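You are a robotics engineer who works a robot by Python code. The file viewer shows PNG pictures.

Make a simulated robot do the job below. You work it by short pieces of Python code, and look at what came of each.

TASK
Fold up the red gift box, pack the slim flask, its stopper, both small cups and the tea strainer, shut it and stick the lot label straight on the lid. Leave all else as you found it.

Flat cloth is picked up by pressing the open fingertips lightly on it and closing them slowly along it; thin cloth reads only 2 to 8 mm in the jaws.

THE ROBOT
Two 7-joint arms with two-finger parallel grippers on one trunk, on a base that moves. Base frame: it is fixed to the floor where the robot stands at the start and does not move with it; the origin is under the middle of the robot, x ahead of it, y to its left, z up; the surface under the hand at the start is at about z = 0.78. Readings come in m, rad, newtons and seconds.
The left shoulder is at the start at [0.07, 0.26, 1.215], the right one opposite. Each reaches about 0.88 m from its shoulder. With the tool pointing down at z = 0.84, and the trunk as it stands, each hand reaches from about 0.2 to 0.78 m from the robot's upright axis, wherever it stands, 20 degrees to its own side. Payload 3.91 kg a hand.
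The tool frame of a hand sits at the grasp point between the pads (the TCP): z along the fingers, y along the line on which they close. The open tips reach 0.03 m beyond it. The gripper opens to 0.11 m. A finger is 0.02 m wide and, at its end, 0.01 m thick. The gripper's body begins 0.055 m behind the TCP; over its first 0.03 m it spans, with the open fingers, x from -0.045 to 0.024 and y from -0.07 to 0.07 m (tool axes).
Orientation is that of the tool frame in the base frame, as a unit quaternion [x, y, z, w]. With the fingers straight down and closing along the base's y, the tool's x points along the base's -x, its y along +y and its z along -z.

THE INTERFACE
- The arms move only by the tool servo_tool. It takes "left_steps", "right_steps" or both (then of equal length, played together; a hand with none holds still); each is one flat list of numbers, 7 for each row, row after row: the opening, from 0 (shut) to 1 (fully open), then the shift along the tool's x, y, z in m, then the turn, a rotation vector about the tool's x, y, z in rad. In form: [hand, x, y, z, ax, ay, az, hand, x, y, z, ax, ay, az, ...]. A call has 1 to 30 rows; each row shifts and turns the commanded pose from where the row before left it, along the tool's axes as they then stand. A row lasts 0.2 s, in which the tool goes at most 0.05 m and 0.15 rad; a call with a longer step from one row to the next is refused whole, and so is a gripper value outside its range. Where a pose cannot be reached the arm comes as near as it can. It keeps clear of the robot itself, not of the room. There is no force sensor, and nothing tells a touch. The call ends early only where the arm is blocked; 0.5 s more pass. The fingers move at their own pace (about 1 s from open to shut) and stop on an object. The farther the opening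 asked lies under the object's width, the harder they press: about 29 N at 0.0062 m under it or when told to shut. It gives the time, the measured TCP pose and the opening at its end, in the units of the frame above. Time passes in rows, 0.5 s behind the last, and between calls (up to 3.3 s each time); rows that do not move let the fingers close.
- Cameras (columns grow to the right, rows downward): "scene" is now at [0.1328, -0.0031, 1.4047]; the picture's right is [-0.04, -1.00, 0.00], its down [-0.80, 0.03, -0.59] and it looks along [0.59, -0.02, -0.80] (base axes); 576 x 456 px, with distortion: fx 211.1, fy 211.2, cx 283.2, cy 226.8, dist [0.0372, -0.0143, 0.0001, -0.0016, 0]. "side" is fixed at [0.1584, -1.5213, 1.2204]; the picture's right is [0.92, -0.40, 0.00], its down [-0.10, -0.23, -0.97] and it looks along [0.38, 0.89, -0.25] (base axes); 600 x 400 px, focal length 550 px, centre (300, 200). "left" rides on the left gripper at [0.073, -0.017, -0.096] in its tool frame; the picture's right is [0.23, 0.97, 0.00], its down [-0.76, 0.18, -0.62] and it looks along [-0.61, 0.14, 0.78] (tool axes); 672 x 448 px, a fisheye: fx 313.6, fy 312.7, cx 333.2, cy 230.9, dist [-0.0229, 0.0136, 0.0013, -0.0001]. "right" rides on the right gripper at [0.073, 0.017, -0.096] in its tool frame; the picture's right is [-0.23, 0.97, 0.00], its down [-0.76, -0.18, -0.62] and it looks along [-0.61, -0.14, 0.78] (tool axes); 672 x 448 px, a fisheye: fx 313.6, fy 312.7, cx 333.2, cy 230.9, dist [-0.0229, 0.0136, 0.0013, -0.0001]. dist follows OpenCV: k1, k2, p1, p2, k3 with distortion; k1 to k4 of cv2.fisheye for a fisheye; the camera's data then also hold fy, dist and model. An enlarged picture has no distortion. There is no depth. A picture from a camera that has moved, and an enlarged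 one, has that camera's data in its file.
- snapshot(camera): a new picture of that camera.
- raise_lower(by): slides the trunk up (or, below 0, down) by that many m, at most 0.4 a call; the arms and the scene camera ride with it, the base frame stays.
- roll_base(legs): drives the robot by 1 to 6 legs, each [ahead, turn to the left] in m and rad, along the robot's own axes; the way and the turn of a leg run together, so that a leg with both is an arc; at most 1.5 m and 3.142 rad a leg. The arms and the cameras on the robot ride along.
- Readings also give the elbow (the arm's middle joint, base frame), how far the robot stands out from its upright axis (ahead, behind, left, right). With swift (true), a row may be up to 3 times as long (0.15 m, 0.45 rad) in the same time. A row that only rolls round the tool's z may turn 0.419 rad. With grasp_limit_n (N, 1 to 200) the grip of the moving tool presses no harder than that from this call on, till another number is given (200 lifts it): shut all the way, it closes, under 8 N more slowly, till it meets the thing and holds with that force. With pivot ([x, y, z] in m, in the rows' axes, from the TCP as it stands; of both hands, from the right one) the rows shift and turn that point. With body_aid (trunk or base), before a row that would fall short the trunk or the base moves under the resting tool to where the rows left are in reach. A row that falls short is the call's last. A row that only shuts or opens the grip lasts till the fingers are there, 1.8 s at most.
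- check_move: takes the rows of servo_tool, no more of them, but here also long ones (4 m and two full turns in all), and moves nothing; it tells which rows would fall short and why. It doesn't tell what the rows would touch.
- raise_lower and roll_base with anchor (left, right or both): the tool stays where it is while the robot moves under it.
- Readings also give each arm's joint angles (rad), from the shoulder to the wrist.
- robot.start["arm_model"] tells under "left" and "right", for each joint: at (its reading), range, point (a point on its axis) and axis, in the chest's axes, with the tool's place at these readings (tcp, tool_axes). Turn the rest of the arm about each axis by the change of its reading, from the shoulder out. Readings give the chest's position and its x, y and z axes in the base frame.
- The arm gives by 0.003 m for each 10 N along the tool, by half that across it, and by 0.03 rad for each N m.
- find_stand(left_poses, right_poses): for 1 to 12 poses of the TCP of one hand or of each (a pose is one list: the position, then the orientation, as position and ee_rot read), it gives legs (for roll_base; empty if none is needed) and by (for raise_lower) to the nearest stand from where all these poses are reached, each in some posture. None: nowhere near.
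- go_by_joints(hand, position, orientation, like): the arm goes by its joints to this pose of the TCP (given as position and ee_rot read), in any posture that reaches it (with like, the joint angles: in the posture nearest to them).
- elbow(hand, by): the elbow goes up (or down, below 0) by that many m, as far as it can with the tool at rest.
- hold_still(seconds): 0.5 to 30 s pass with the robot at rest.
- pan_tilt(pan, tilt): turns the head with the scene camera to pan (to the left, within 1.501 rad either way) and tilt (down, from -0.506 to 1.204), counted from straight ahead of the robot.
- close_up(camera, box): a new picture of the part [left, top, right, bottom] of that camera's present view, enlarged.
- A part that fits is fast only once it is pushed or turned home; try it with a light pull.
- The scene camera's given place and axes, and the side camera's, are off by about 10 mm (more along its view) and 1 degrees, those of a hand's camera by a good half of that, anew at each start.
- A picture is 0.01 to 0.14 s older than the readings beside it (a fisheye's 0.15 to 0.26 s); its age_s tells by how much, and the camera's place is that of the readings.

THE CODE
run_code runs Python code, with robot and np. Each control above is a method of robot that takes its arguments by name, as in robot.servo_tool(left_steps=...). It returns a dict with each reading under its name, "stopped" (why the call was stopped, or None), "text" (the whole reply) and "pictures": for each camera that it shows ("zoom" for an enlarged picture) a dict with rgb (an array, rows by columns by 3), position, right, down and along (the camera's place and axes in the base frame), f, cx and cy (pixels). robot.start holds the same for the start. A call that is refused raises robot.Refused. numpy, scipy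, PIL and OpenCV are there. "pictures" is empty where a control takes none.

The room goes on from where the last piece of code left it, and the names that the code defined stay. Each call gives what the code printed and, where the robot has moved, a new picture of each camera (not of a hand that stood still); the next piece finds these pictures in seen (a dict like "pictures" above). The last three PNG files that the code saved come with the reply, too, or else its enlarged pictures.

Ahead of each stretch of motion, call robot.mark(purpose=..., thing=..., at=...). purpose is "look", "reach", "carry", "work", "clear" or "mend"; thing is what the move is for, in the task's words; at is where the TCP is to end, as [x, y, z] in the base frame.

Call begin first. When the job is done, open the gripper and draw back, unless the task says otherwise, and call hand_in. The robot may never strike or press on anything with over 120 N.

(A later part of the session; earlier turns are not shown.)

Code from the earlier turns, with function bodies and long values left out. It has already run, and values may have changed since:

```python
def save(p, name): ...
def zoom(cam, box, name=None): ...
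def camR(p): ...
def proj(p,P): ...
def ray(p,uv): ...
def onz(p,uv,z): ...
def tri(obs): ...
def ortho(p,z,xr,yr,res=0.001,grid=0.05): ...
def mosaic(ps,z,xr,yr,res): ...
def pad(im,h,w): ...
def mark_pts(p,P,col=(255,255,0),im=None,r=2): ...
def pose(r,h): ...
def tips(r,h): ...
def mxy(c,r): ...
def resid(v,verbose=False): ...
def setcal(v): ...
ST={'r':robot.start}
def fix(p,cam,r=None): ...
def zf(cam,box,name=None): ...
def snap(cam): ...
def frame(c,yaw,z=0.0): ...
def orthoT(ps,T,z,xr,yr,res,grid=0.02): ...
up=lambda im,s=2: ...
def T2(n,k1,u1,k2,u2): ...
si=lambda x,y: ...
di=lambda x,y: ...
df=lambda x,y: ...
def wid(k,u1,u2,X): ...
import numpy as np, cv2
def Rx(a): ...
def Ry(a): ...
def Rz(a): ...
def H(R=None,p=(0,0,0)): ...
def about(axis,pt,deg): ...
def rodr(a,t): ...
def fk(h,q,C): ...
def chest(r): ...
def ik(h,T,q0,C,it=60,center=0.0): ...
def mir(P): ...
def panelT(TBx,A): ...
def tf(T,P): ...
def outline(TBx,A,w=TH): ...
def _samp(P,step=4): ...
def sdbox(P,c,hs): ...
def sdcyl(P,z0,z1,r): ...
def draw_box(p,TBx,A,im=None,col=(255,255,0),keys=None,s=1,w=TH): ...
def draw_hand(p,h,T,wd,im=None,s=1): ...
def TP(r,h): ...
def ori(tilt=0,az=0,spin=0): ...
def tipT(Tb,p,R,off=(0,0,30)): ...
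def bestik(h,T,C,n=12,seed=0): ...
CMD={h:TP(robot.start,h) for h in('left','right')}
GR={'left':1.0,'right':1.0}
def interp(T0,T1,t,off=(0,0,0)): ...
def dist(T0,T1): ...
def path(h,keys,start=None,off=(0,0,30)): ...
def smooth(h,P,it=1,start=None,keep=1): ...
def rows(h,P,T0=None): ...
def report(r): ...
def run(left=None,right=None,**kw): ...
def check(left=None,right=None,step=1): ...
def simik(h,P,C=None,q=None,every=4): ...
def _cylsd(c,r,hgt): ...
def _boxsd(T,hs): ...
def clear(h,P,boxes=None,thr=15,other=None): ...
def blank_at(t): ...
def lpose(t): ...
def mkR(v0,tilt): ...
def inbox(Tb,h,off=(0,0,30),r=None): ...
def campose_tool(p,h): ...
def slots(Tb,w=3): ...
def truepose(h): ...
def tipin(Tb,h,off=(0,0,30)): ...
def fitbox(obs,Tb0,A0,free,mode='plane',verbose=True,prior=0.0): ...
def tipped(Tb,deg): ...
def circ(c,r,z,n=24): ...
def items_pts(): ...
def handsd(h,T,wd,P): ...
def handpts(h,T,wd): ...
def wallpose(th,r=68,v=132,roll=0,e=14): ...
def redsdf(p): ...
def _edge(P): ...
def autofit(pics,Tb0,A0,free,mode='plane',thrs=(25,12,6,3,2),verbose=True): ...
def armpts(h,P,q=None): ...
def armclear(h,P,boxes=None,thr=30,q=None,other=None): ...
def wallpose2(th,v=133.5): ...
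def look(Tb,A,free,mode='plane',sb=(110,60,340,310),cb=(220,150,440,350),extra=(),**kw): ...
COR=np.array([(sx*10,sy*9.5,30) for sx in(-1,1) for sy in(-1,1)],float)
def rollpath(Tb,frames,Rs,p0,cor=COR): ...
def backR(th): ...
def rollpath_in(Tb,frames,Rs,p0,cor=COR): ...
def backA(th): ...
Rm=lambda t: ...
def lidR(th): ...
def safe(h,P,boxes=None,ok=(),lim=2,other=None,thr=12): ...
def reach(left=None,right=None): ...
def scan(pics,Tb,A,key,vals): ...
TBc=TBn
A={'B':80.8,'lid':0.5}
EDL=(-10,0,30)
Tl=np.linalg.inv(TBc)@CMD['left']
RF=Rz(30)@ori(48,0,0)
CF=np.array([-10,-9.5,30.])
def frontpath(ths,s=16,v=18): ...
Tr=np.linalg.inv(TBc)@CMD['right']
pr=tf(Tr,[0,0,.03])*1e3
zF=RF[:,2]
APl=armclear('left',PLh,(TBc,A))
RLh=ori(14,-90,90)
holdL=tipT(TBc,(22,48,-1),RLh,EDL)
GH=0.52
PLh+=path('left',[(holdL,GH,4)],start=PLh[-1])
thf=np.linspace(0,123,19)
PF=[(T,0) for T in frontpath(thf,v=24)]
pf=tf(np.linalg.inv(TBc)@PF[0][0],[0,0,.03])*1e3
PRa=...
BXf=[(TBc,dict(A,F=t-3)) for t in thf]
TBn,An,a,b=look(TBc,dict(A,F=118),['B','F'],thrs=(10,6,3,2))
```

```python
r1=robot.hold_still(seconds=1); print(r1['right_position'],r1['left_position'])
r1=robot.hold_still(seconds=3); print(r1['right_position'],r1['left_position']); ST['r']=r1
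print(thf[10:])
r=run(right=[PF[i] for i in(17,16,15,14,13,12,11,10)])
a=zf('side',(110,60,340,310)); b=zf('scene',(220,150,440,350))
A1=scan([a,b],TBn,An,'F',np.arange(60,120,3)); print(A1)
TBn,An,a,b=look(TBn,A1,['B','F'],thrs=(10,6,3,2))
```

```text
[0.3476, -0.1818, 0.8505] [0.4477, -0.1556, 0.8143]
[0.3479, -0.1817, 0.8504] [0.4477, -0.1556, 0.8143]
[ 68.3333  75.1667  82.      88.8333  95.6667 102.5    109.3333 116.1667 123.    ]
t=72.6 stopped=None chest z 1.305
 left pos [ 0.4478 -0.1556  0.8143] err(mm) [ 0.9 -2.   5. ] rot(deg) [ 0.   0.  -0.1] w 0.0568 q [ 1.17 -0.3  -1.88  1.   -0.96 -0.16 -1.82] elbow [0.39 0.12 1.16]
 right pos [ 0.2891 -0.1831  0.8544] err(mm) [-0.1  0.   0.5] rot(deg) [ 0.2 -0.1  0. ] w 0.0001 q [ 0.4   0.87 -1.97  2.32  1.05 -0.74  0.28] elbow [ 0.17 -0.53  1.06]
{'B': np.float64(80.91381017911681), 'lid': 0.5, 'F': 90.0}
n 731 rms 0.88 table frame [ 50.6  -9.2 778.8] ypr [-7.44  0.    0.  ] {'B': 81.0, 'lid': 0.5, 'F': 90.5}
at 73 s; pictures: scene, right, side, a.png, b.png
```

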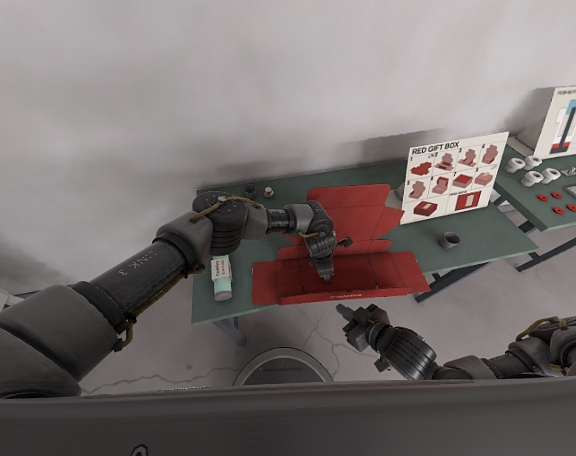

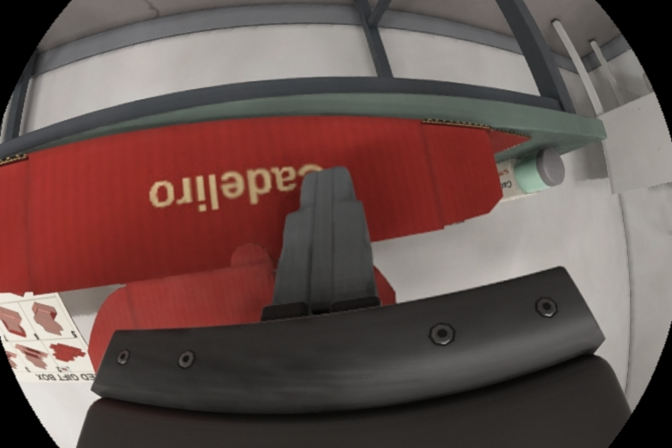

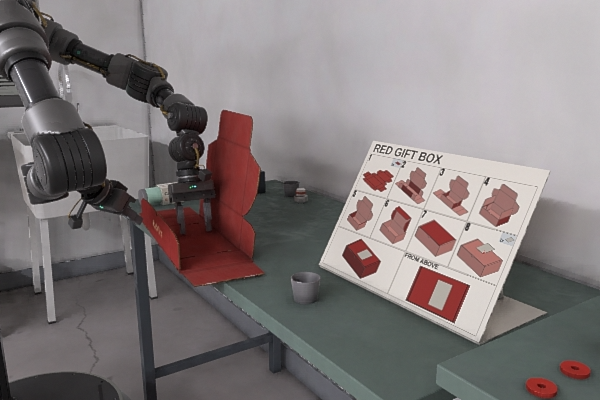

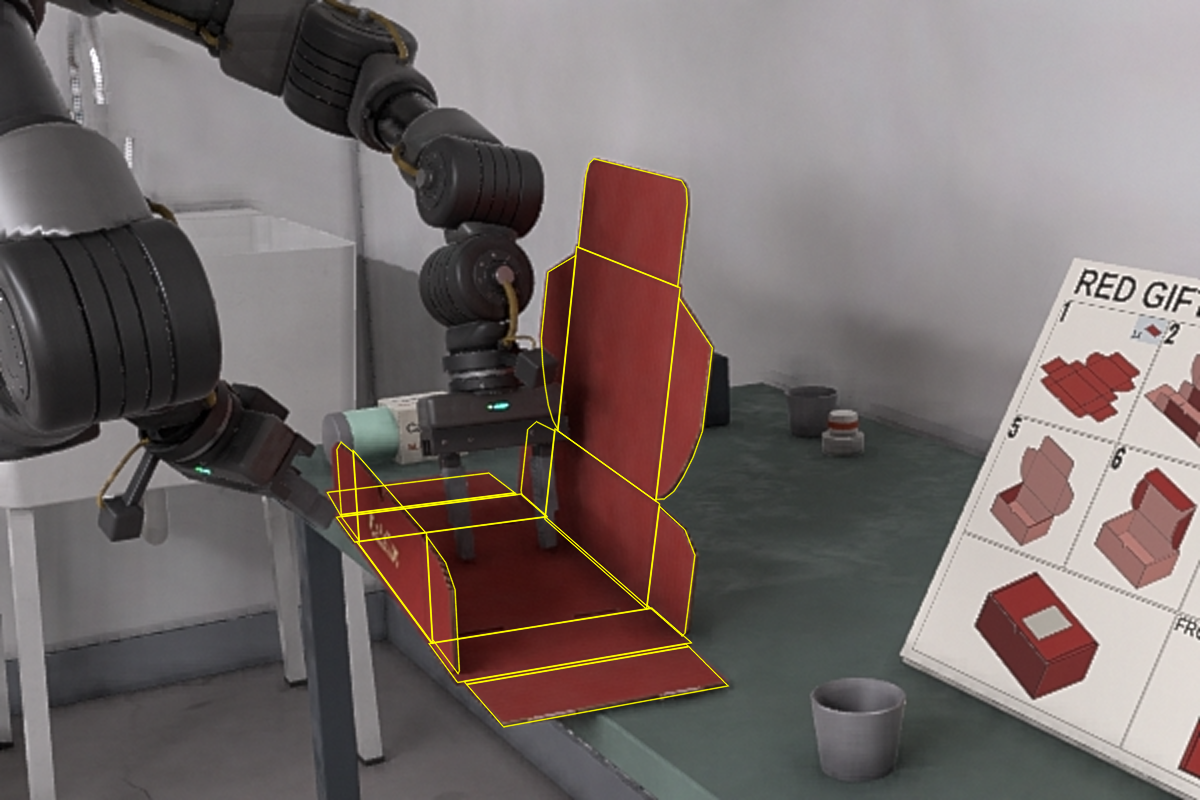

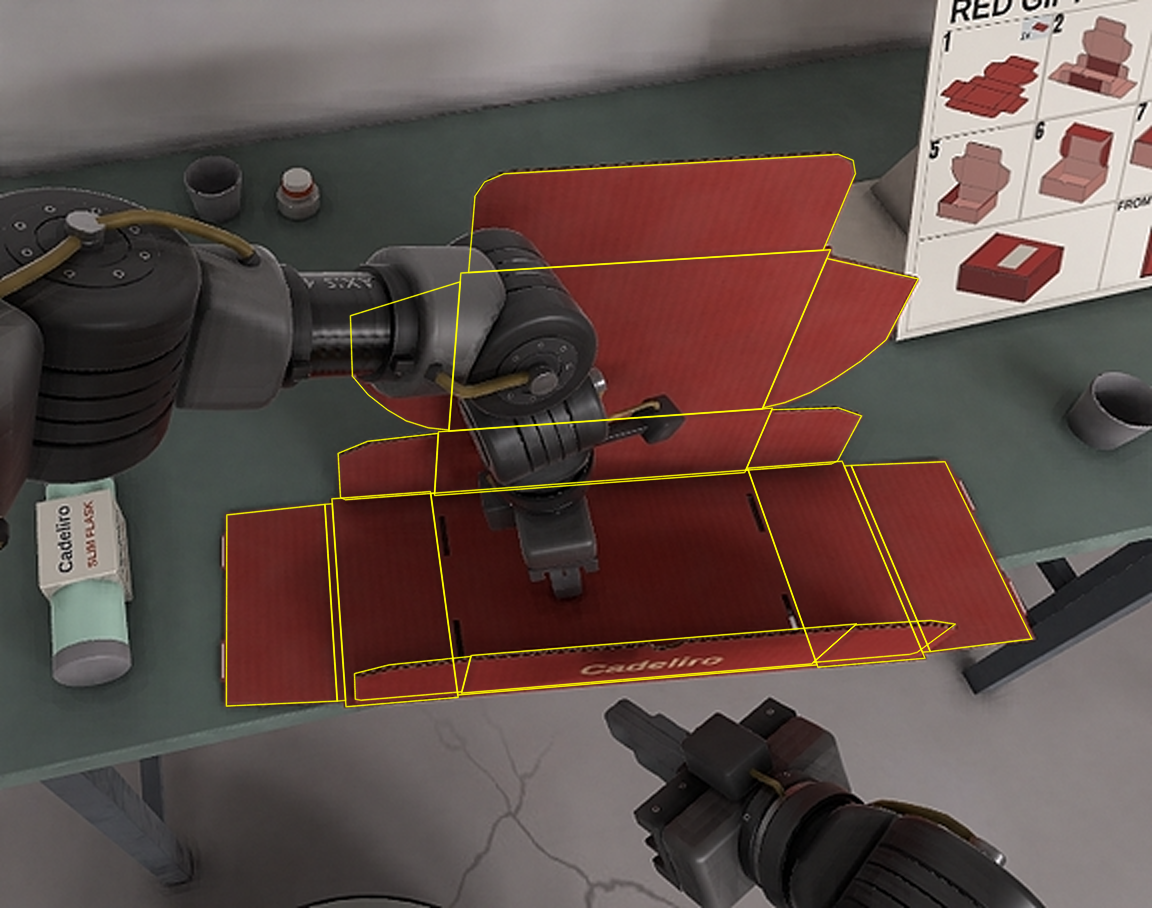

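```python
TBc=TBn; A={'B':81.0,'lid':0.5,'F':90.5}
def earpath(key,A,phis,Rf,rad=58,hgt=47):
    su=-1 if key[0]=='F' else 1; sv=1 if key[1]=='L' else -1
    fr=[panelT(np.eye(4),dict(A,**{key:p}))[key] for p in phis]
    RP=rollpath(TBc,fr,[Rf(p) for p in phis],(su*(81.3+hgt),sv*(130+rad))); print('contact',np.round([p[1][:2] for p in RP[::3]]).T)
    return [(p[0],0) for p in RP]
ph=np.linspace(-6,114,13)
PE=earpath('FR',A,ph,lambda p:Rz(52+0.15*p)@ori(46,0,0),rad=60,hgt=50)
Tr=np.linalg.inv(TBc)@CMD['right']; Te=np.linalg.inv(TBc)@PE[0][0]; pe=tf(Te,[0,0,.03])*1e3; print(pe,tf(Tr,[0,0,.03])*1e3)
PRa=smooth('right',path('right',[(tipT(TBc,pe+(-22,15,0),Te[:3,:3]),0,34),(PE[0][0],0,14)]))
safe('right',PRa,(TBc,A),other=[(holdL,GH)]); BXe=[(TBc,dict(A,FR=max(p,0))) for p in ph]
safe('right',PE,BXe,ok=('FR',),other=[(holdL,GH)]); armclear('right',PRa+PE,(TBc,A)); reach(right=PRa+PE)
robot.mark(purpose='work',thing='red gift box: fold the right front ear in',at=[float(x) for x in PE[-1][0][:3,3]])
r=run(right=PRa+PE[1:])
a=zf('side',(150,180,290,300)); b=zf('scene',(280,220,420,340))
save(draw_box(a,TBc,dict(A,FR=113),s=2),'a.png'); save(draw_box(b,TBc,dict(A,FR=113),s=2),'b.png')
```

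```text
contact [[-139. -139. -139. -138. -138.]
 [-189. -189. -189. -170. -170.]]
[-100.2491 -188.2929   51.6673] [-118.4983   34.7163   54.9931]
right gaps: {'f-/FR': (6.0, 8)}
right gaps: {'f-/FR': (0.4, 1), 'f+/FR': (0.4, 12)}
right arm gaps {} max ik err 0.0000 q end [ 0.81  1.25 -1.62  1.8  -0.32  0.25  0.69] q range [ 0.49  1.   -2.02  1.79 -0.32 -0.66  0.45] [ 0.81  1.45 -1.62  2.3   0.87  0.25  0.8 ]
22 rows: every row is in reach
t=77.3 stopped=None chest z 1.308
 left pos [ 0.4478 -0.1556  0.8142] err(mm) [ 0.9 -2.   4.9] rot(deg) [ 0.   0.  -0.1] w 0.0568 q [ 1.16 -0.3  -1.88  0.98 -0.96 -0.16 -1.83] elbow [0.39 0.12 1.16]
 right pos [ 0.3899 -0.3486  0.8495] err(mm) [-0.4 -1.6 -1.3] rot(deg) [-0.3 -0.3  0.1] w 0.0001 q [ 1.1   1.22 -2.04  1.79 -0.14  0.26  0.75] elbow [ 0.2  -0.6   1.23]
at 77 s; pictures: scene, right, side, a.png, b.png
```

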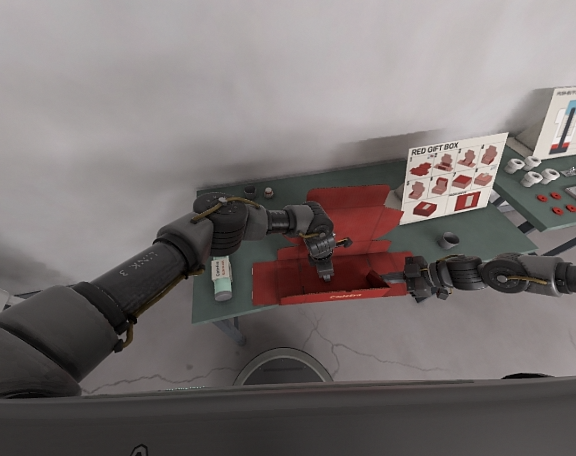

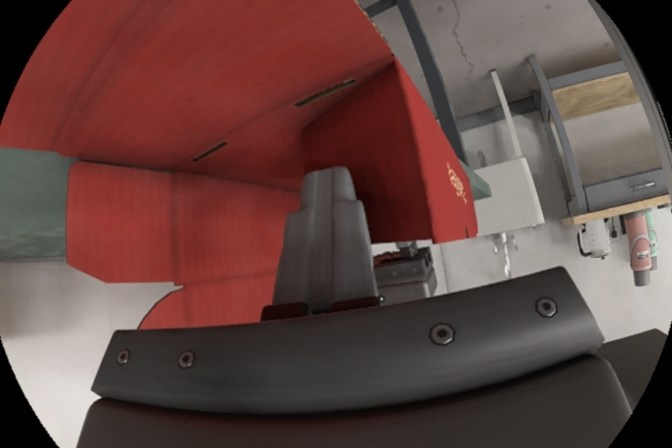

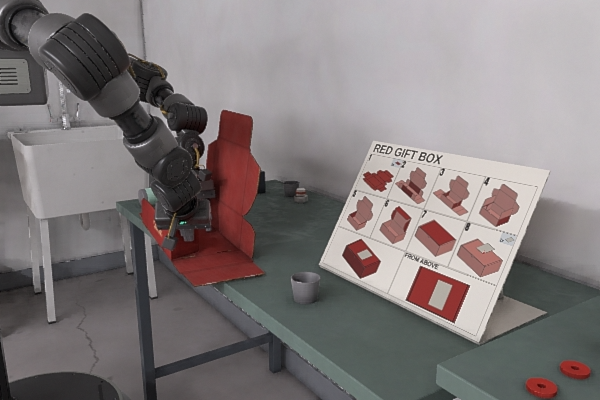

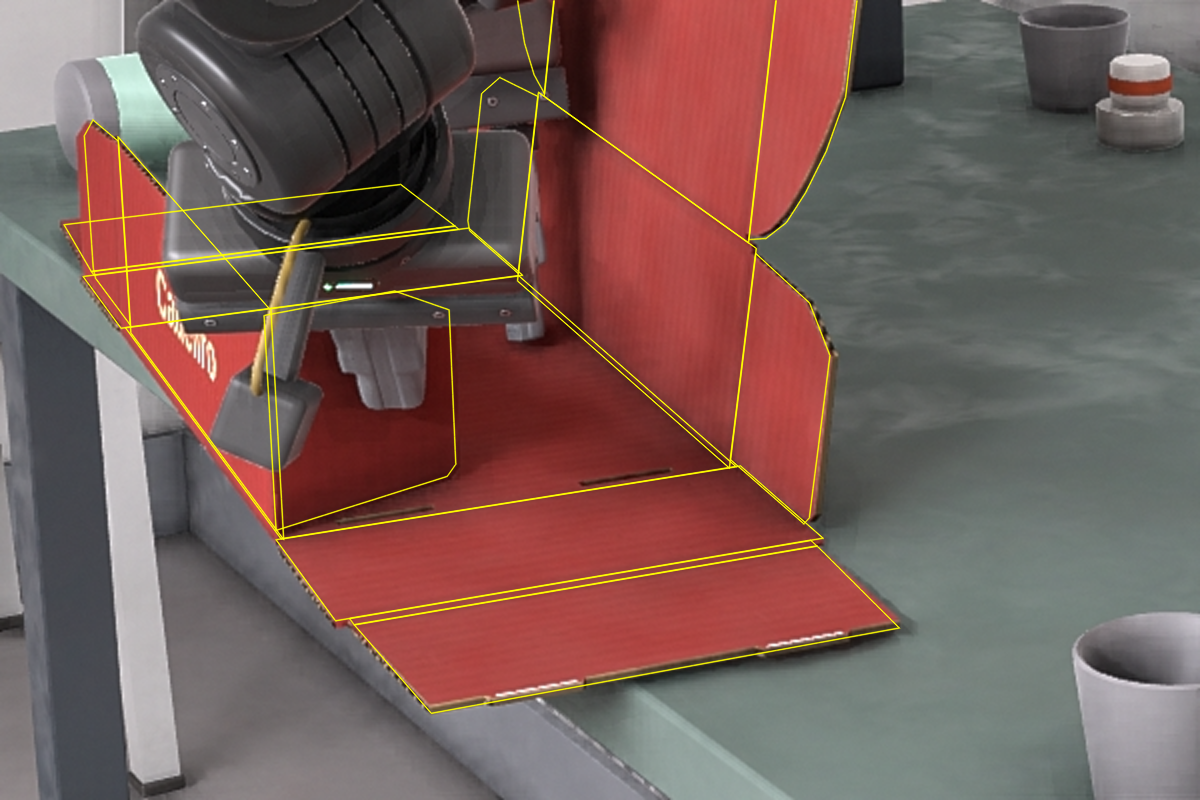

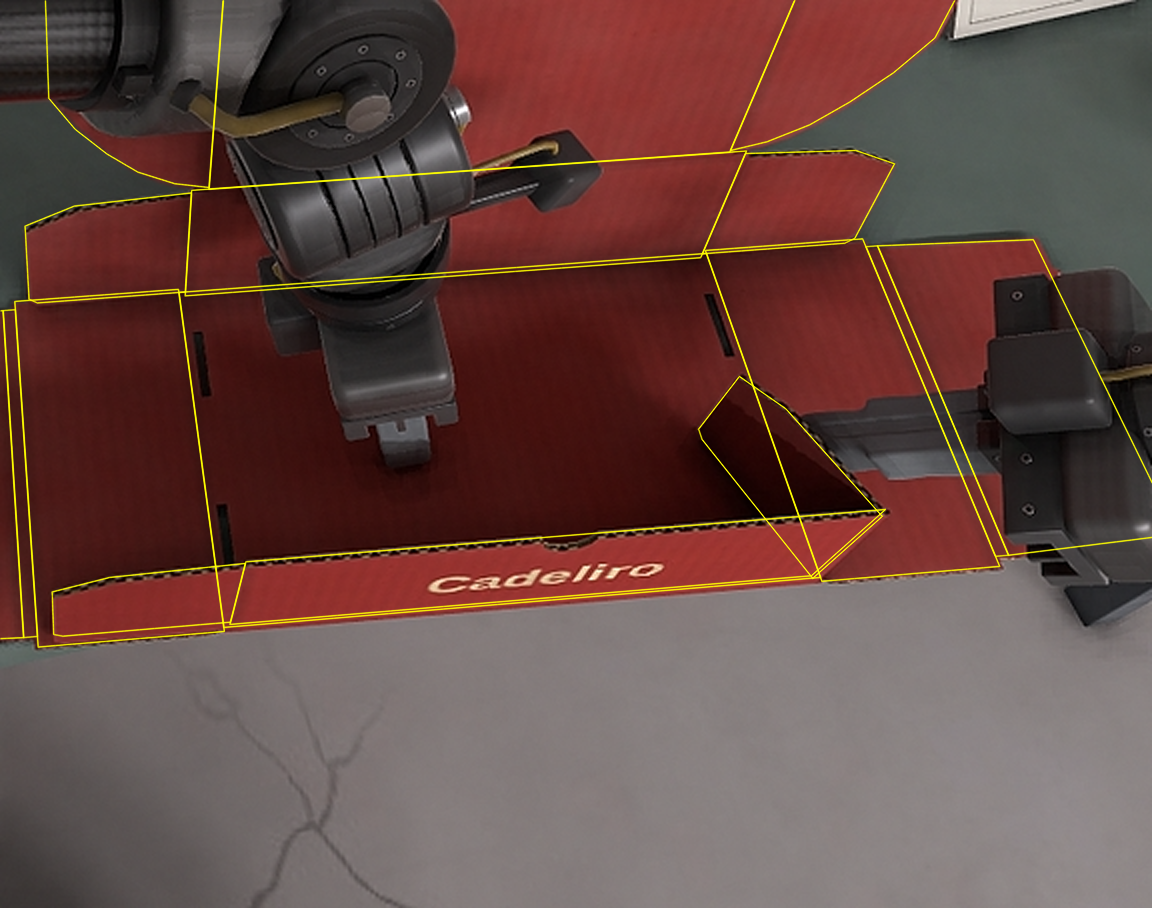

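```python
A['FR']=82
phb=np.linspace(-8,104,13)
Ab=dict(A,B=83)
RBe=lambda p:Rz(112-0.36*p)@ori(50-0.02*p,0,0)
PB=earpath('BR',Ab,phb,RBe,rad=60,hgt=46)
Te=np.linalg.inv(TBc)@PB[0][0]; pe=tf(Te,[0,0,.03])*1e3; Tr=np.linalg.inv(TBc)@CMD['right']; print(pe,tf(Tr,[0,0,.03])*1e3)
Rm=lambda t:interp(Tr,Te,t)[:3,:3]
PRa=smooth('right',path('right',[(tipT(TBc,(-28,-165,52),Rm(0.0)),0,13),(tipT(TBc,(40,-232,52),Rm(0.45)),0,28),(tipT(TBc,(112,-236,50),Rm(0.95)),0,25),(tipT(TBc,pe+(5,0,0),Rm(1)),0,16)]))
clear('right',PRa[3:],(TBc,A),other=[(holdL,GH)]); BXe=[(TBc,dict(Ab,BR=max(p,0))) for p in phb]
clear('right',PB,BXe,other=[(holdL,GH)],thr=20); clear('right',PB,[(TBc,dict(A,B=89,BR=max(p,0))) for p in phb]); armclear('right',PRa+PB,(TBc,A)); check(right=PRa+PB)
```

```text
contact [[ 134.  134.  134.  134.  134.]
 [-187. -187. -187. -187. -187.]]
[ 108.2607 -187.5659   44.5351] [ -36.8913 -124.8179   51.128 ]
right gaps: {'f+/BR': (9.7, 10)}
right gaps: {'f+/BR': (-0.3, 8), 'f-/BR': (0.4, 12), 'body/DR': (11.5, 12)}
right gaps: {'f+/BR': (-0.3, 12), 'f-/BR': (-0.3, 12), 'body/DR': (3.5, 12)}
right arm gaps {} max ik err 0.0696 q end [ 0.98  0.45 -1.55  0.04 -1.46  1.06 -0.46] q range [ 0.98  0.39 -2.46  0.04 -1.46  0.29 -0.62] [ 1.22  1.25 -1.55  1.77  0.01  1.73  0.75]
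29 rows: right hand would fall short: row 11, 12, 13 (row 11: the arm is stretched; short by 0.008 m and 0.035 rad; another posture of the arm reaches the last pose; with body_aid the robot looks for a place from which the rows are in reach)
at 77 s; pictures: scene, side
```

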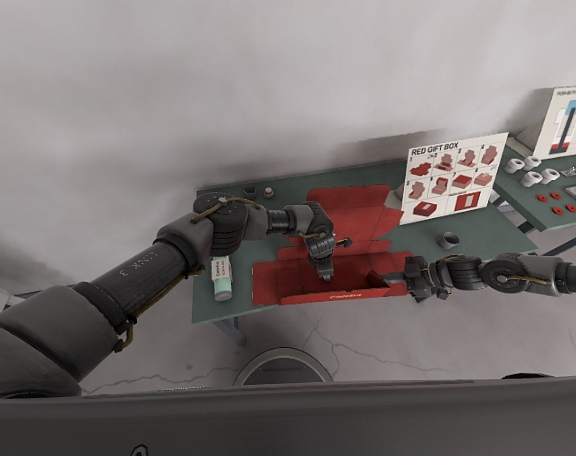

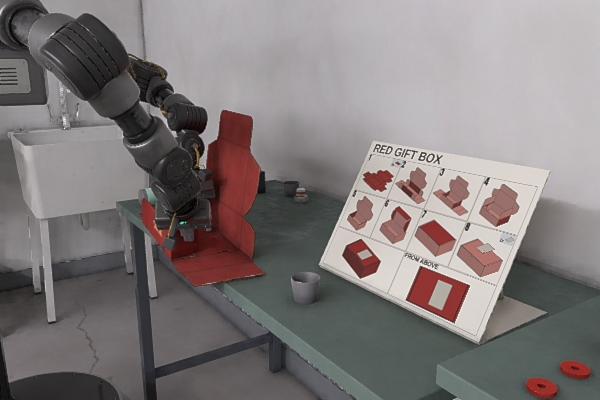

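```python
RBe=lambda p:Rz(np.interp(p,[-8,30,104],[90,90,77]))@ori(np.interp(p,[0,104],[47,50]),0,0)
phb=np.linspace(-12,104,13)
PB=earpath('BR',Ab,phb,RBe,rad=60,hgt=46)
Te=np.linalg.inv(TBc)@PB[0][0]; pe=tf(Te,[0,0,.03])*1e3; print(pe)
PRa=smooth('right',path('right',[(tipT(TBc,(-28,-165,52),Rm(0.0)),0,13),(tipT(TBc,(40,-230,52),Rm(0.45)),0,28),(tipT(TBc,(113,-232,50),Rm(0.95)),0,25),(tipT(TBc,pe+(3,0,0),Rm(1)),0,16)]))
safe('right',PRa[3:],(TBc,A),other=[(holdL,GH)]); BXe=[(TBc,dict(Ab,BR=max(p,0))) for p in phb]
safe('right',PB,BXe,ok=('BR',),other=[(holdL,GH)],thr=20); armclear('right',PRa+PB,(TBc,A)); reach(right=PRa+PB)
ST['r']=robot.hold_still(seconds=2)
robot.mark(purpose='reach',thing='red gift box: right back ear',at=[float(x) for x in PRa[-1][0][:3,3]])
r=run(right=PRa)
a=zf('side',(150,180,290,300)); b=zf('scene',(280,220,420,340))
save(draw_box(a,TBc,A,s=2),'a.png'); save(draw_box(b,TBc,A,s=2),'b.png')
```

```text
contact [[ 119.  133.  133.  133.  136.]
 [-195. -181. -181. -181. -162.]]
[ 110.2286 -186.3458   44.2935]
right gaps: {'f+/BR': (6.1, 11)}
right gaps: {'f+/BR': (-0.6, 1), 'f-/BR': (0.1, 12), 'body/DR': (7.6, 12)}
right arm gaps {} max ik err 0.0000 q end [ 0.91  1.04 -1.55  1.42 -0.54  0.54  0.55] q range [ 0.91  0.69 -2.13  0.6  -0.69  0.29  0.27] [ 1.19  1.25 -1.55  1.77 -0.16  1.23  0.75]
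28 rows: every row is in reach
t=82.8 stopped=None chest z 1.306
 left pos [ 0.4478 -0.1556  0.8142] err(mm) [ 0.9 -2.   4.9] rot(deg) [ 0.   0.  -0.1] w 0.0568 q [ 1.17 -0.3  -1.88  0.99 -0.96 -0.16 -1.83] elbow [0.39 0.12 1.16]
 right pos [ 0.5493 -0.405   0.8449] err(mm) [-1.6 -2.2  1.3] rot(deg) [-0.3 -0.3 -0. ] w 0.0001 q [ 1.23  0.74 -2.17  0.81 -0.36  1.09  0.52] elbow [ 0.34 -0.5   1.19]
at 83 s; pictures: scene, right, side, a.png, b.png
```

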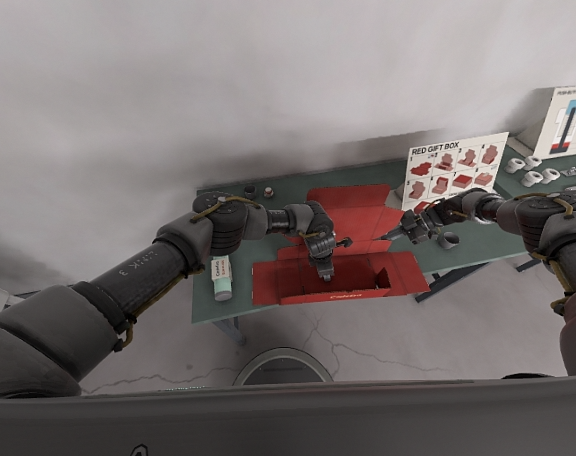

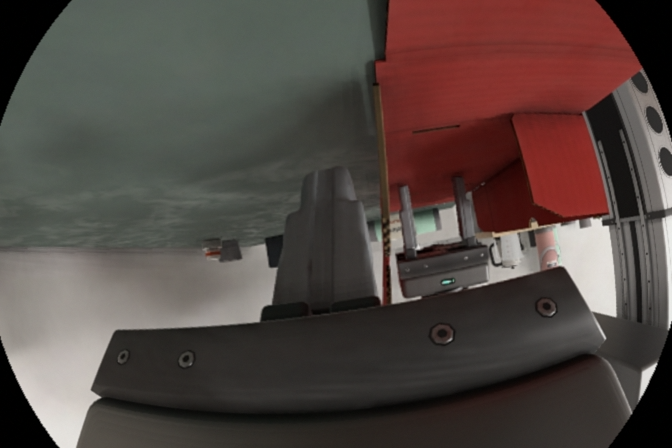

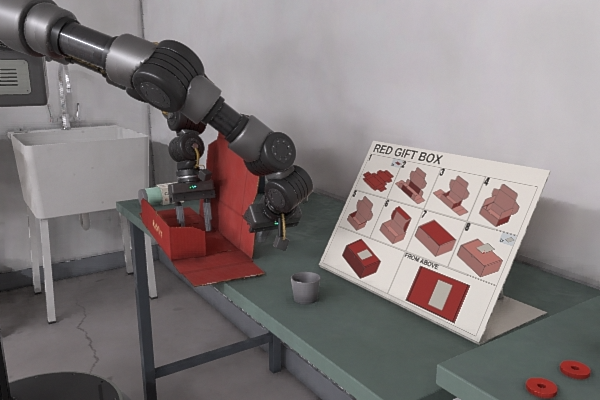

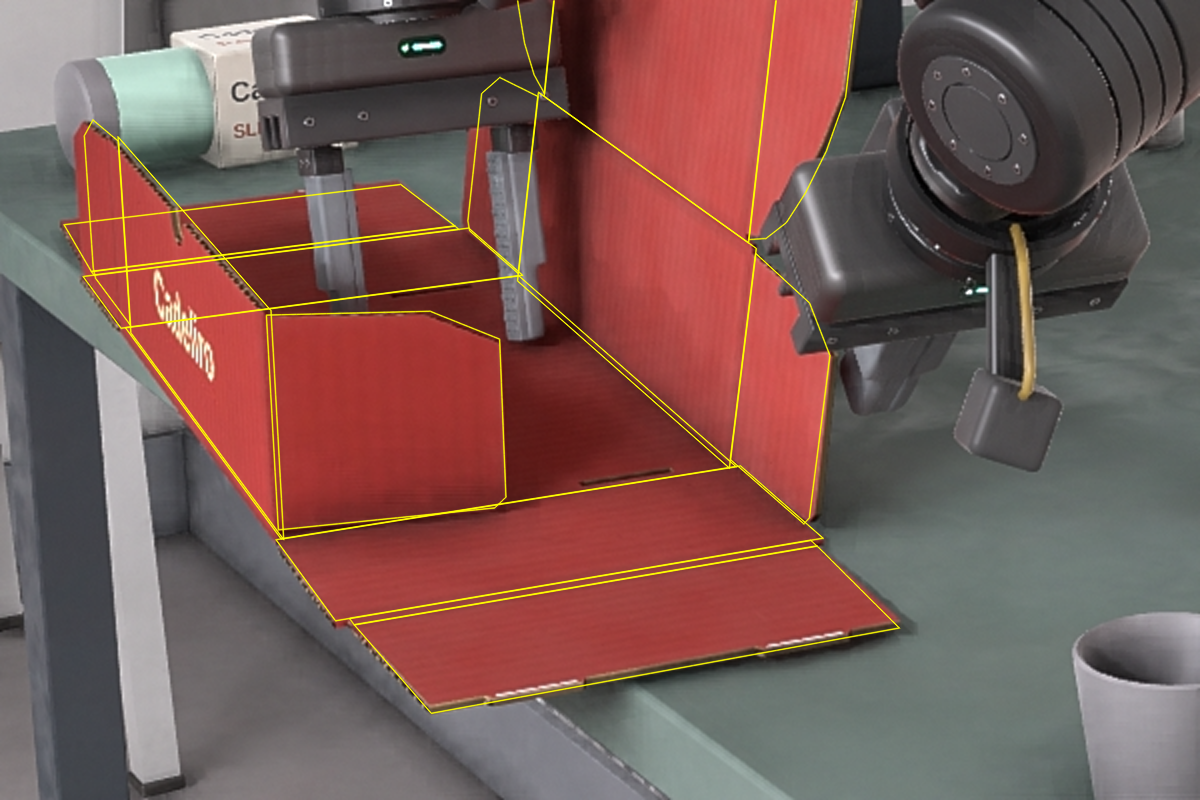

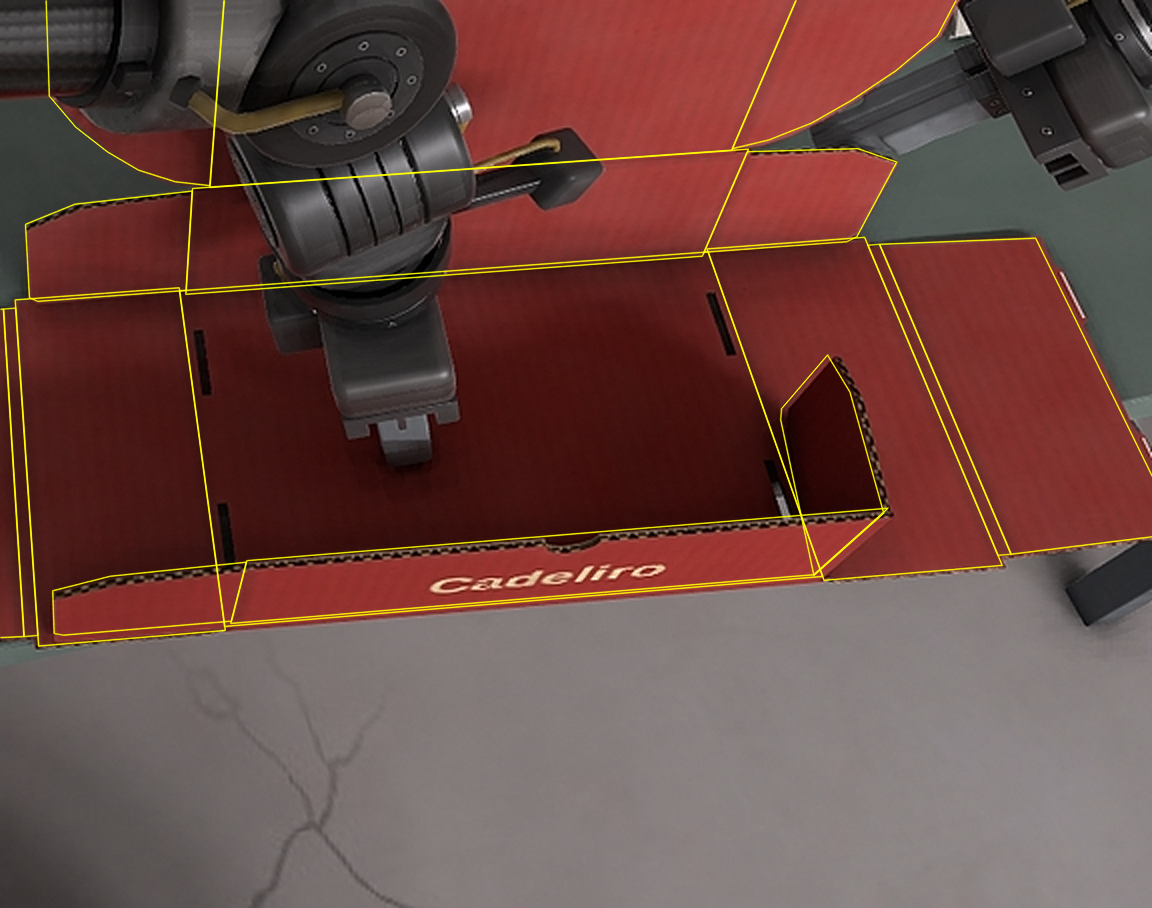

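```python
robot.mark(purpose='work',thing='red gift box: fold the right back ear in',at=[float(x) for x in PB[-1][0][:3,3]])
r=run(right=PB[1:])
TBn,An,a,b=look(TBc,dict(A,BR=104,B=84),['B'],thrs=(10,6,3,2))
b=zf('scene',(280,220,420,340)); save(draw_box(b,TBn,An,s=2),'b.png')
```

```text
t=85.7 stopped=None chest z 1.307
 left pos [ 0.4478 -0.1556  0.8142] err(mm) [ 0.9 -2.   4.9] rot(deg) [ 0.   0.  -0.1] w 0.0568 q [ 1.17 -0.3  -1.88  0.99 -0.96 -0.16 -1.83] elbow [0.39 0.12 1.16]
 right pos [ 0.475  -0.3517  0.8497] err(mm) [-0.5 -3.5 -0.1] rot(deg) [-0.3 -0.   0.1] w 0.0001 q [ 1.16  1.03 -2.    1.45 -0.23  0.59  0.73] elbow [ 0.26 -0.57  1.21]
n 634 rms 0.89 table frame [ 50.6  -9.6 778.8] ypr [-7.42  0.    0.  ] {'B': 88.2, 'lid': 0.5, 'F': 90.5, 'FR': 82.0, 'BR': 104.0}
at 86 s; pictures: scene, right, side, a.png, b.png
```

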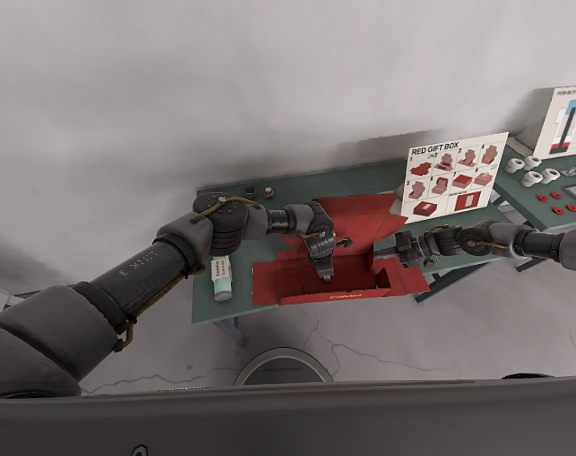

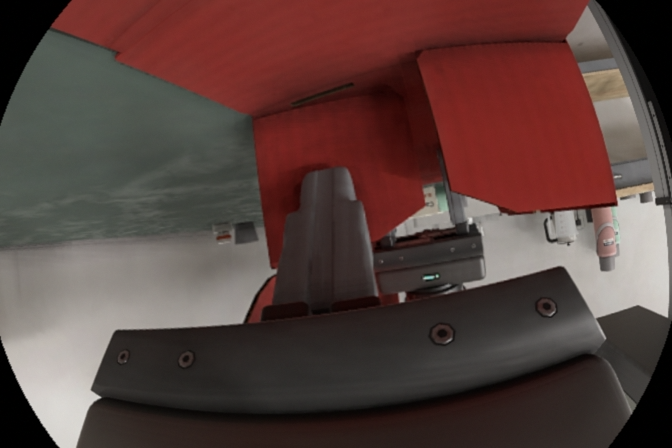

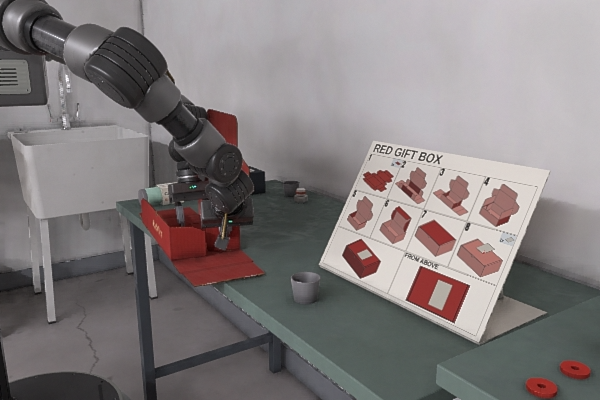

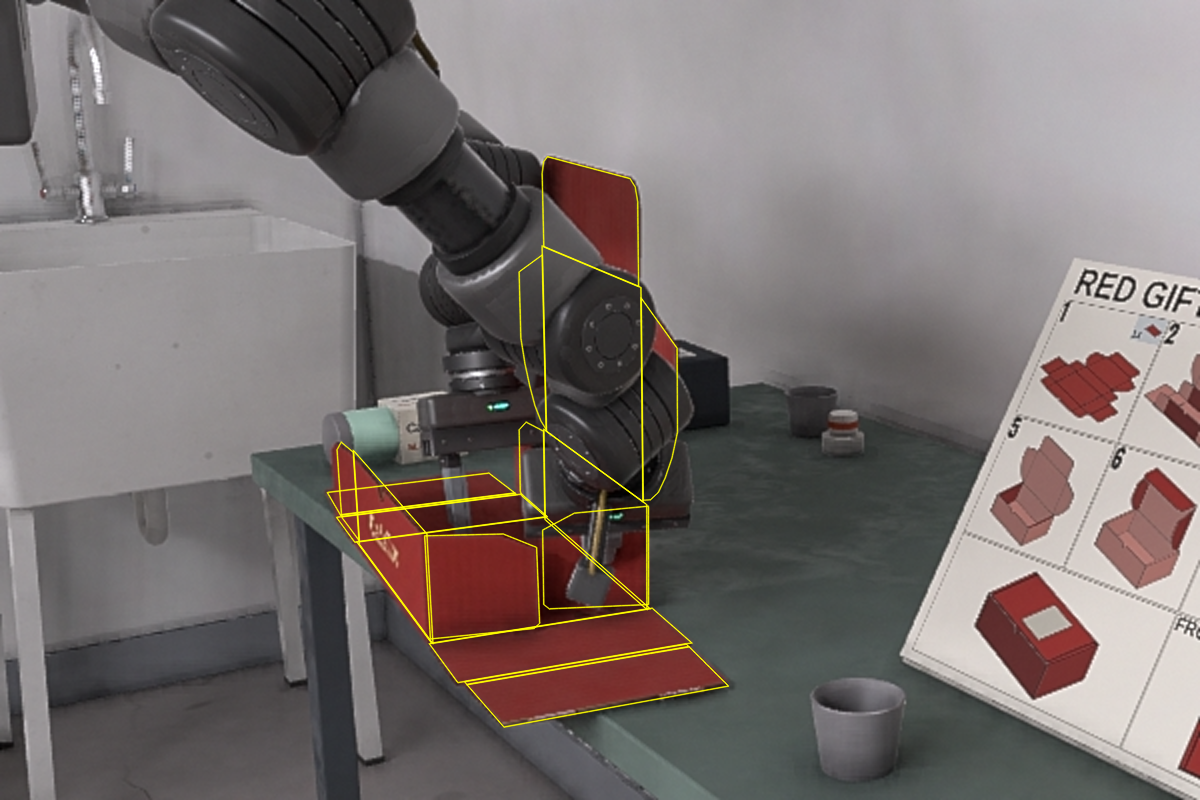

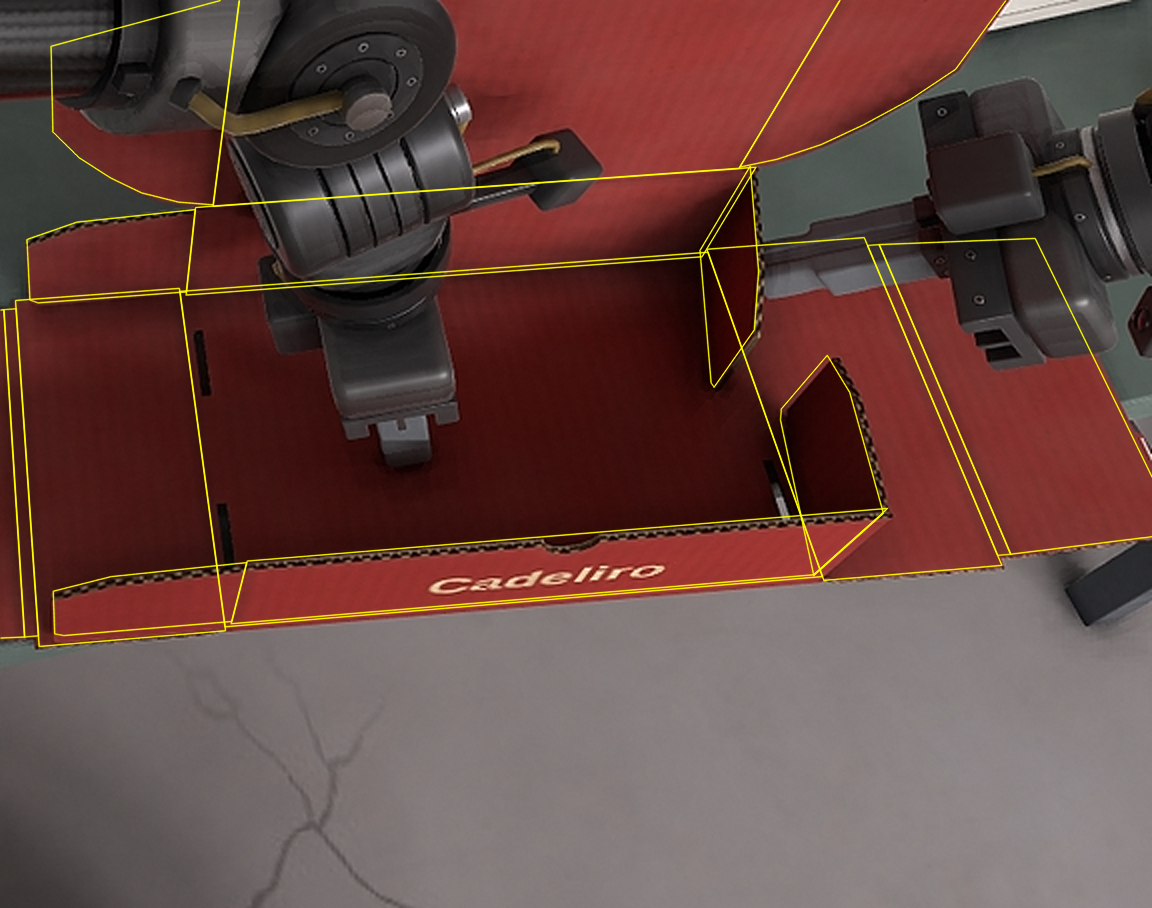

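```python
TBc=TBn; A=dict(B=85,lid=0.5,F=90.5,FR=82,BR=74)
def sideA(side,a,b,A0):
    B=dict(A0); B['S'+side]=a; B['M'+side]=B['I'+side]=(b-a)/2
    for k in('F'+side,'B'+side): B[k]=max(B.get(k,0),np.interp(a,[30,88],[0,90])) if k in B else 0
    return B
def sideplan(side,Tb,A0,AB,uc=-62,sf=18,spin=0,pitch=lambda b:0):
    sv=1 if side=='L' else -1; az=-90*sv
    def Rf(a,b): return Ry(-pitch(b))@ori(np.interp(b,[0,85,150,180,225],[45,45,18,10,0]),az,spin)
    Rs=[Rf(a,b) for a,b in AB]; sy=np.sign(Rf(90,270)[1,1])*-sv   # which finger is the inner one
    cor=np.array([(sx*10,sy*t,30) for sx in(0,) for t in(0.3,9.0)],float)
    fr=[panelT(np.eye(4),sideA(side,a,b,A0))['I'+side] for a,b in AB]; out=[]
    for i,(Fm,R) in enumerate(zip(fr,Rs)):
        T=tipT(np.eye(4),tf(Fm,[uc/1e3,sv*0.2995,0])*1e3,R,(0,sy*10,30-sf)); c=tf(np.linalg.inv(Fm)@T,cor/1e3)*1e3
        if c[:,2].max()>-0.5: break
        out.append(Tb@T)
    p0=(tf(np.linalg.inv(Fm)@T,[0,0,0.03])*1e3)[:2]
    RP=rollpath(Tb,fr[i:],Rs[i:],p0,cor); out+=[p[0] for p in RP]; print('contact',np.round([p[1][1] for p in RP]))
    P=[]
    for (a,b),T in zip(AB,out):
        L=np.linalg.inv(Tb)@T; tip=tf(L,[0,0,0.03])*1e3; ydir=abs(L[1,1])
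        need=(134.5+np.interp(b,[180,215,255,270],[7,3,2.5,0])-sv*tip[1])/ydir
        g=np.interp(b,[60,150],[0,74]) if b<=150 else (min(74,need) if b>=170 else 74)
        P.append((T@H(None,(0,-sy*g/2e3,0)),g/110))
    return P
AB=[(a,a+min(10,a)) for a in np.linspace(0,88,14)]+[(90,b) for b in list(np.linspace(108,180,9))+list(np.linspace(188,236,7))+list(np.linspace(243,264,4))+[270]]
PS=sideplan('R',TBc,A,AB); BXs=[(TBc,sideA('R',a,b,A)) for a,b in AB]
for (a_,b_),(T,g) in list(zip(AB,PS))[::2]: print(round(a_),round(b_),np.round(tf(np.linalg.inv(TBc)@T,[0,0,.03])*1e3),round(g*110))
print(max(dist(p[0],q[0])[0] for p,q in zip(PS,PS[1:])),max(dist(p[0],q[0])[1] for p,q in zip(PS,PS[1:])))
GH=0.85; holdL2=tipT(TBc,(2,52,-2),RLh,EDL)
Tl=np.linalg.inv(TBc)@CMD['left']
PLh=path('left',[(tipT(TBc,(22,48,11),RLh,EDL),None,-2),(tipT(TBc,(2,52,11),RLh,EDL),GH,-3),(None,GH,-1),(holdL2,GH,-3)])
Tr=np.linalg.inv(TBc)@CMD['right']; Te=np.linalg.inv(TBc)@PS[0][0]; pe=tf(Te,[0,0,.03])*1e3; pr=tf(Tr,[0,0,.03])*1e3; zS=Te[:3,2]; print(pr,pe)
PRa=smooth('right',path('right',[(tipT(TBc,pr+(0,-36,0),Rm(0)),0,12),(tipT(TBc,(-15,-270,55),Rm(0.6)),0,25),(tipT(TBc,pe-zS*52+(0,-6,-2),Rm(1)),0,22),(tipT(TBc,pe-zS*22+(0,-8,-4),Rm(1)),0,12),(tipT(TBc,pe+(0,-3,-3),Rm(1)),0,9)]))
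clear('right',PRa[3:],(TBc,A),other=[(holdL2,GH)]); clear('right',PS,BXs,other=[(holdL2,GH)]); clear('left',[(holdL2,GH)]*len(BXs),BXs); clear('left',PLh,(TBc,dict(A,B=88)))
APl=armclear('left',PLh,(TBc,A)); armclear('right',PRa+PS,(TBc,A),other=APl); check(left=PLh,right=PRa+PS)
```

```text
contact [-281. -281. -281. -281. -281. -281. -281. -281. -281. -281. -281. -281. -281. -281. -281. -273. -273. -273. -273. -273. -273. -273. -273. -273. -273. -273.
 -273. -273. -273.]
0 0 [ -62. -294.  -20.] 0
14 24 [ -62. -285.   33.] 0
27 37 [ -62. -269.   68.] 0
41 51 [ -62. -245.   99.] 0
54 64 [ -62. -219.  119.] 3
68 78 [ -62. -192.  130.] 15
81 91 [ -62. -162.  134.] 26
90 108 [ -62. -138.  131.] 39
90 126 [ -62. -128.  122.] 54
90 144 [ -62. -122.  110.] 69
90 162 [ -62. -116.   96.] 74
90 180 [ -62. -109.   82.] 66
90 196 [ -62. -109.   69.] 63
90 212 [ -62. -110.   57.] 55
90 228 [ -62. -114.   46.] 46
90 243 [ -62. -120.   38.] 35
90 257 [ -62. -125.   32.] 23
90 270 [ -62. -130.   30.] 9
0.02936578181352363 0.07249829200591834
[  45.5609 -127.3867   51.6741] [ -62.     -293.8431  -19.799 ]
right gaps: {'f+/IR': (3.8, 16), 'f-/IR': (13.8, 16)}
right gaps: {'f+/IR': (-0.8, 6), 'f-/IR': (6.0, 34), 'f+/F': (6.1, 34), 'f-/F': (7.3, 34), 'f-/FR': (3.0, 34), 'f-/SR': (0.0, 34), 'f-/MR': (0.0, 34), 'f+/FR': (2.7, 34), 'f+/MR': (-0.3, 34), 'f+/SR': (5.7, 34)}
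left gaps: {'f+/table': (-2.7, 0), 'f-/table': (-2.7, 0), 'f+/floor': (-4.2, 0), 'f-/floor': (-4.2, 0)}
left gaps: {'f+/table': (-2.7, 8), 'f-/table': (-2.7, 8), 'f+/floor': (-4.2, 8), 'f-/floor': (-4.2, 8), 'body/B': (2.5, 0), 'body/lid': (1.8, 1), 'wrist/lid': (13.4, 1)}
left arm gaps {'lid': (26.7, 1), 'T': (14.2, 1)} max ik err 0.0000 q end [ 1.11 -0.27 -1.81  1.05 -1.   -0.27 -1.84] q range [ 1.11 -0.3  -1.87  0.98 -1.02 -0.27 -1.84] [ 1.17 -0.26 -1.81  1.1  -0.97 -0.17 -1.79]
right arm gaps {} max ik err 0.0000 q end [ 1.09  0.91 -1.7   1.98 -1.2  -0.46  2.52] q range [ 0.89  0.88 -1.98  0.66 -1.29 -0.46  0.69] [ 1.15  1.33 -1.37  2.1  -0.25  1.19  2.62]
55 rows: every row is in reach
at 86 s; pictures: scene, side
```

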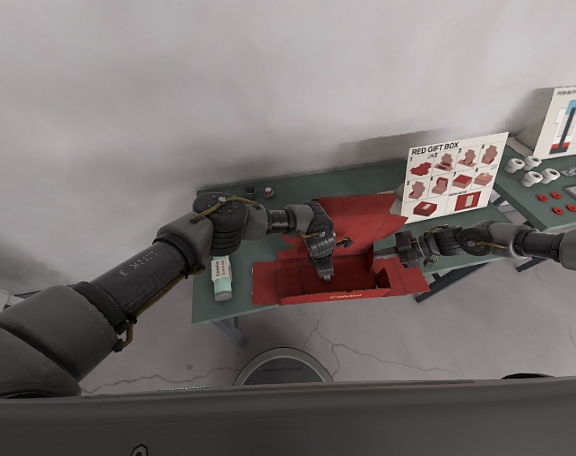

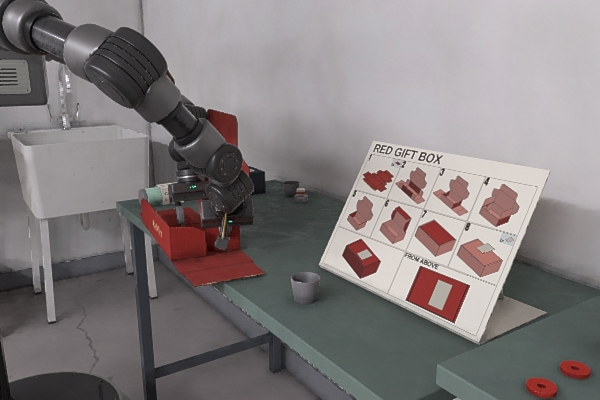

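```python
ST['r']=robot.hold_still(seconds=2.5)
robot.mark(purpose='reach',thing='red gift box: right side wall, from beneath',at=[float(x) for x in PRa[-1][0][:3,3]])
r=run(left=[(CMD['left'],GR['left'])]*5+PLh,right=PRa)
TBn,An,a,b=look(TBc,A,['B','F'],thrs=(10,6,3,2))
b=zf('scene',(280,220,420,340)); save(draw_box(b,TBn,An,s=2),'b.png')
```

```text
t=92.7 stopped=None chest z 1.302
 left pos [ 0.4275 -0.1524  0.8148] err(mm) [-0.2 -1.5  6.5] rot(deg) [ 0.1  0.1 -0.1] w 0.0938 q [ 1.17 -0.28 -1.87  1.1  -0.98 -0.22 -1.76] elbow [0.39 0.13 1.15]
 right pos [ 0.3801 -0.5219  0.7771] err(mm) [-1.1 -0.8 -0.1] rot(deg) [-0.1 -0.3  0.1] w 0.0001 q [ 0.94  1.   -1.95  0.85 -0.62  1.05  1.58] elbow [ 0.25 -0.56  1.16]
n 658 rms 0.88 table frame [ 50.7  -9.2 778.8] ypr [-7.46  0.    0.  ] {'B': 87.9, 'lid': 0.5, 'F': 90.6, 'FR': 82.0, 'BR': 74.0}
at 93 s; pictures: scene, right, left, side, a.png, b.png
```

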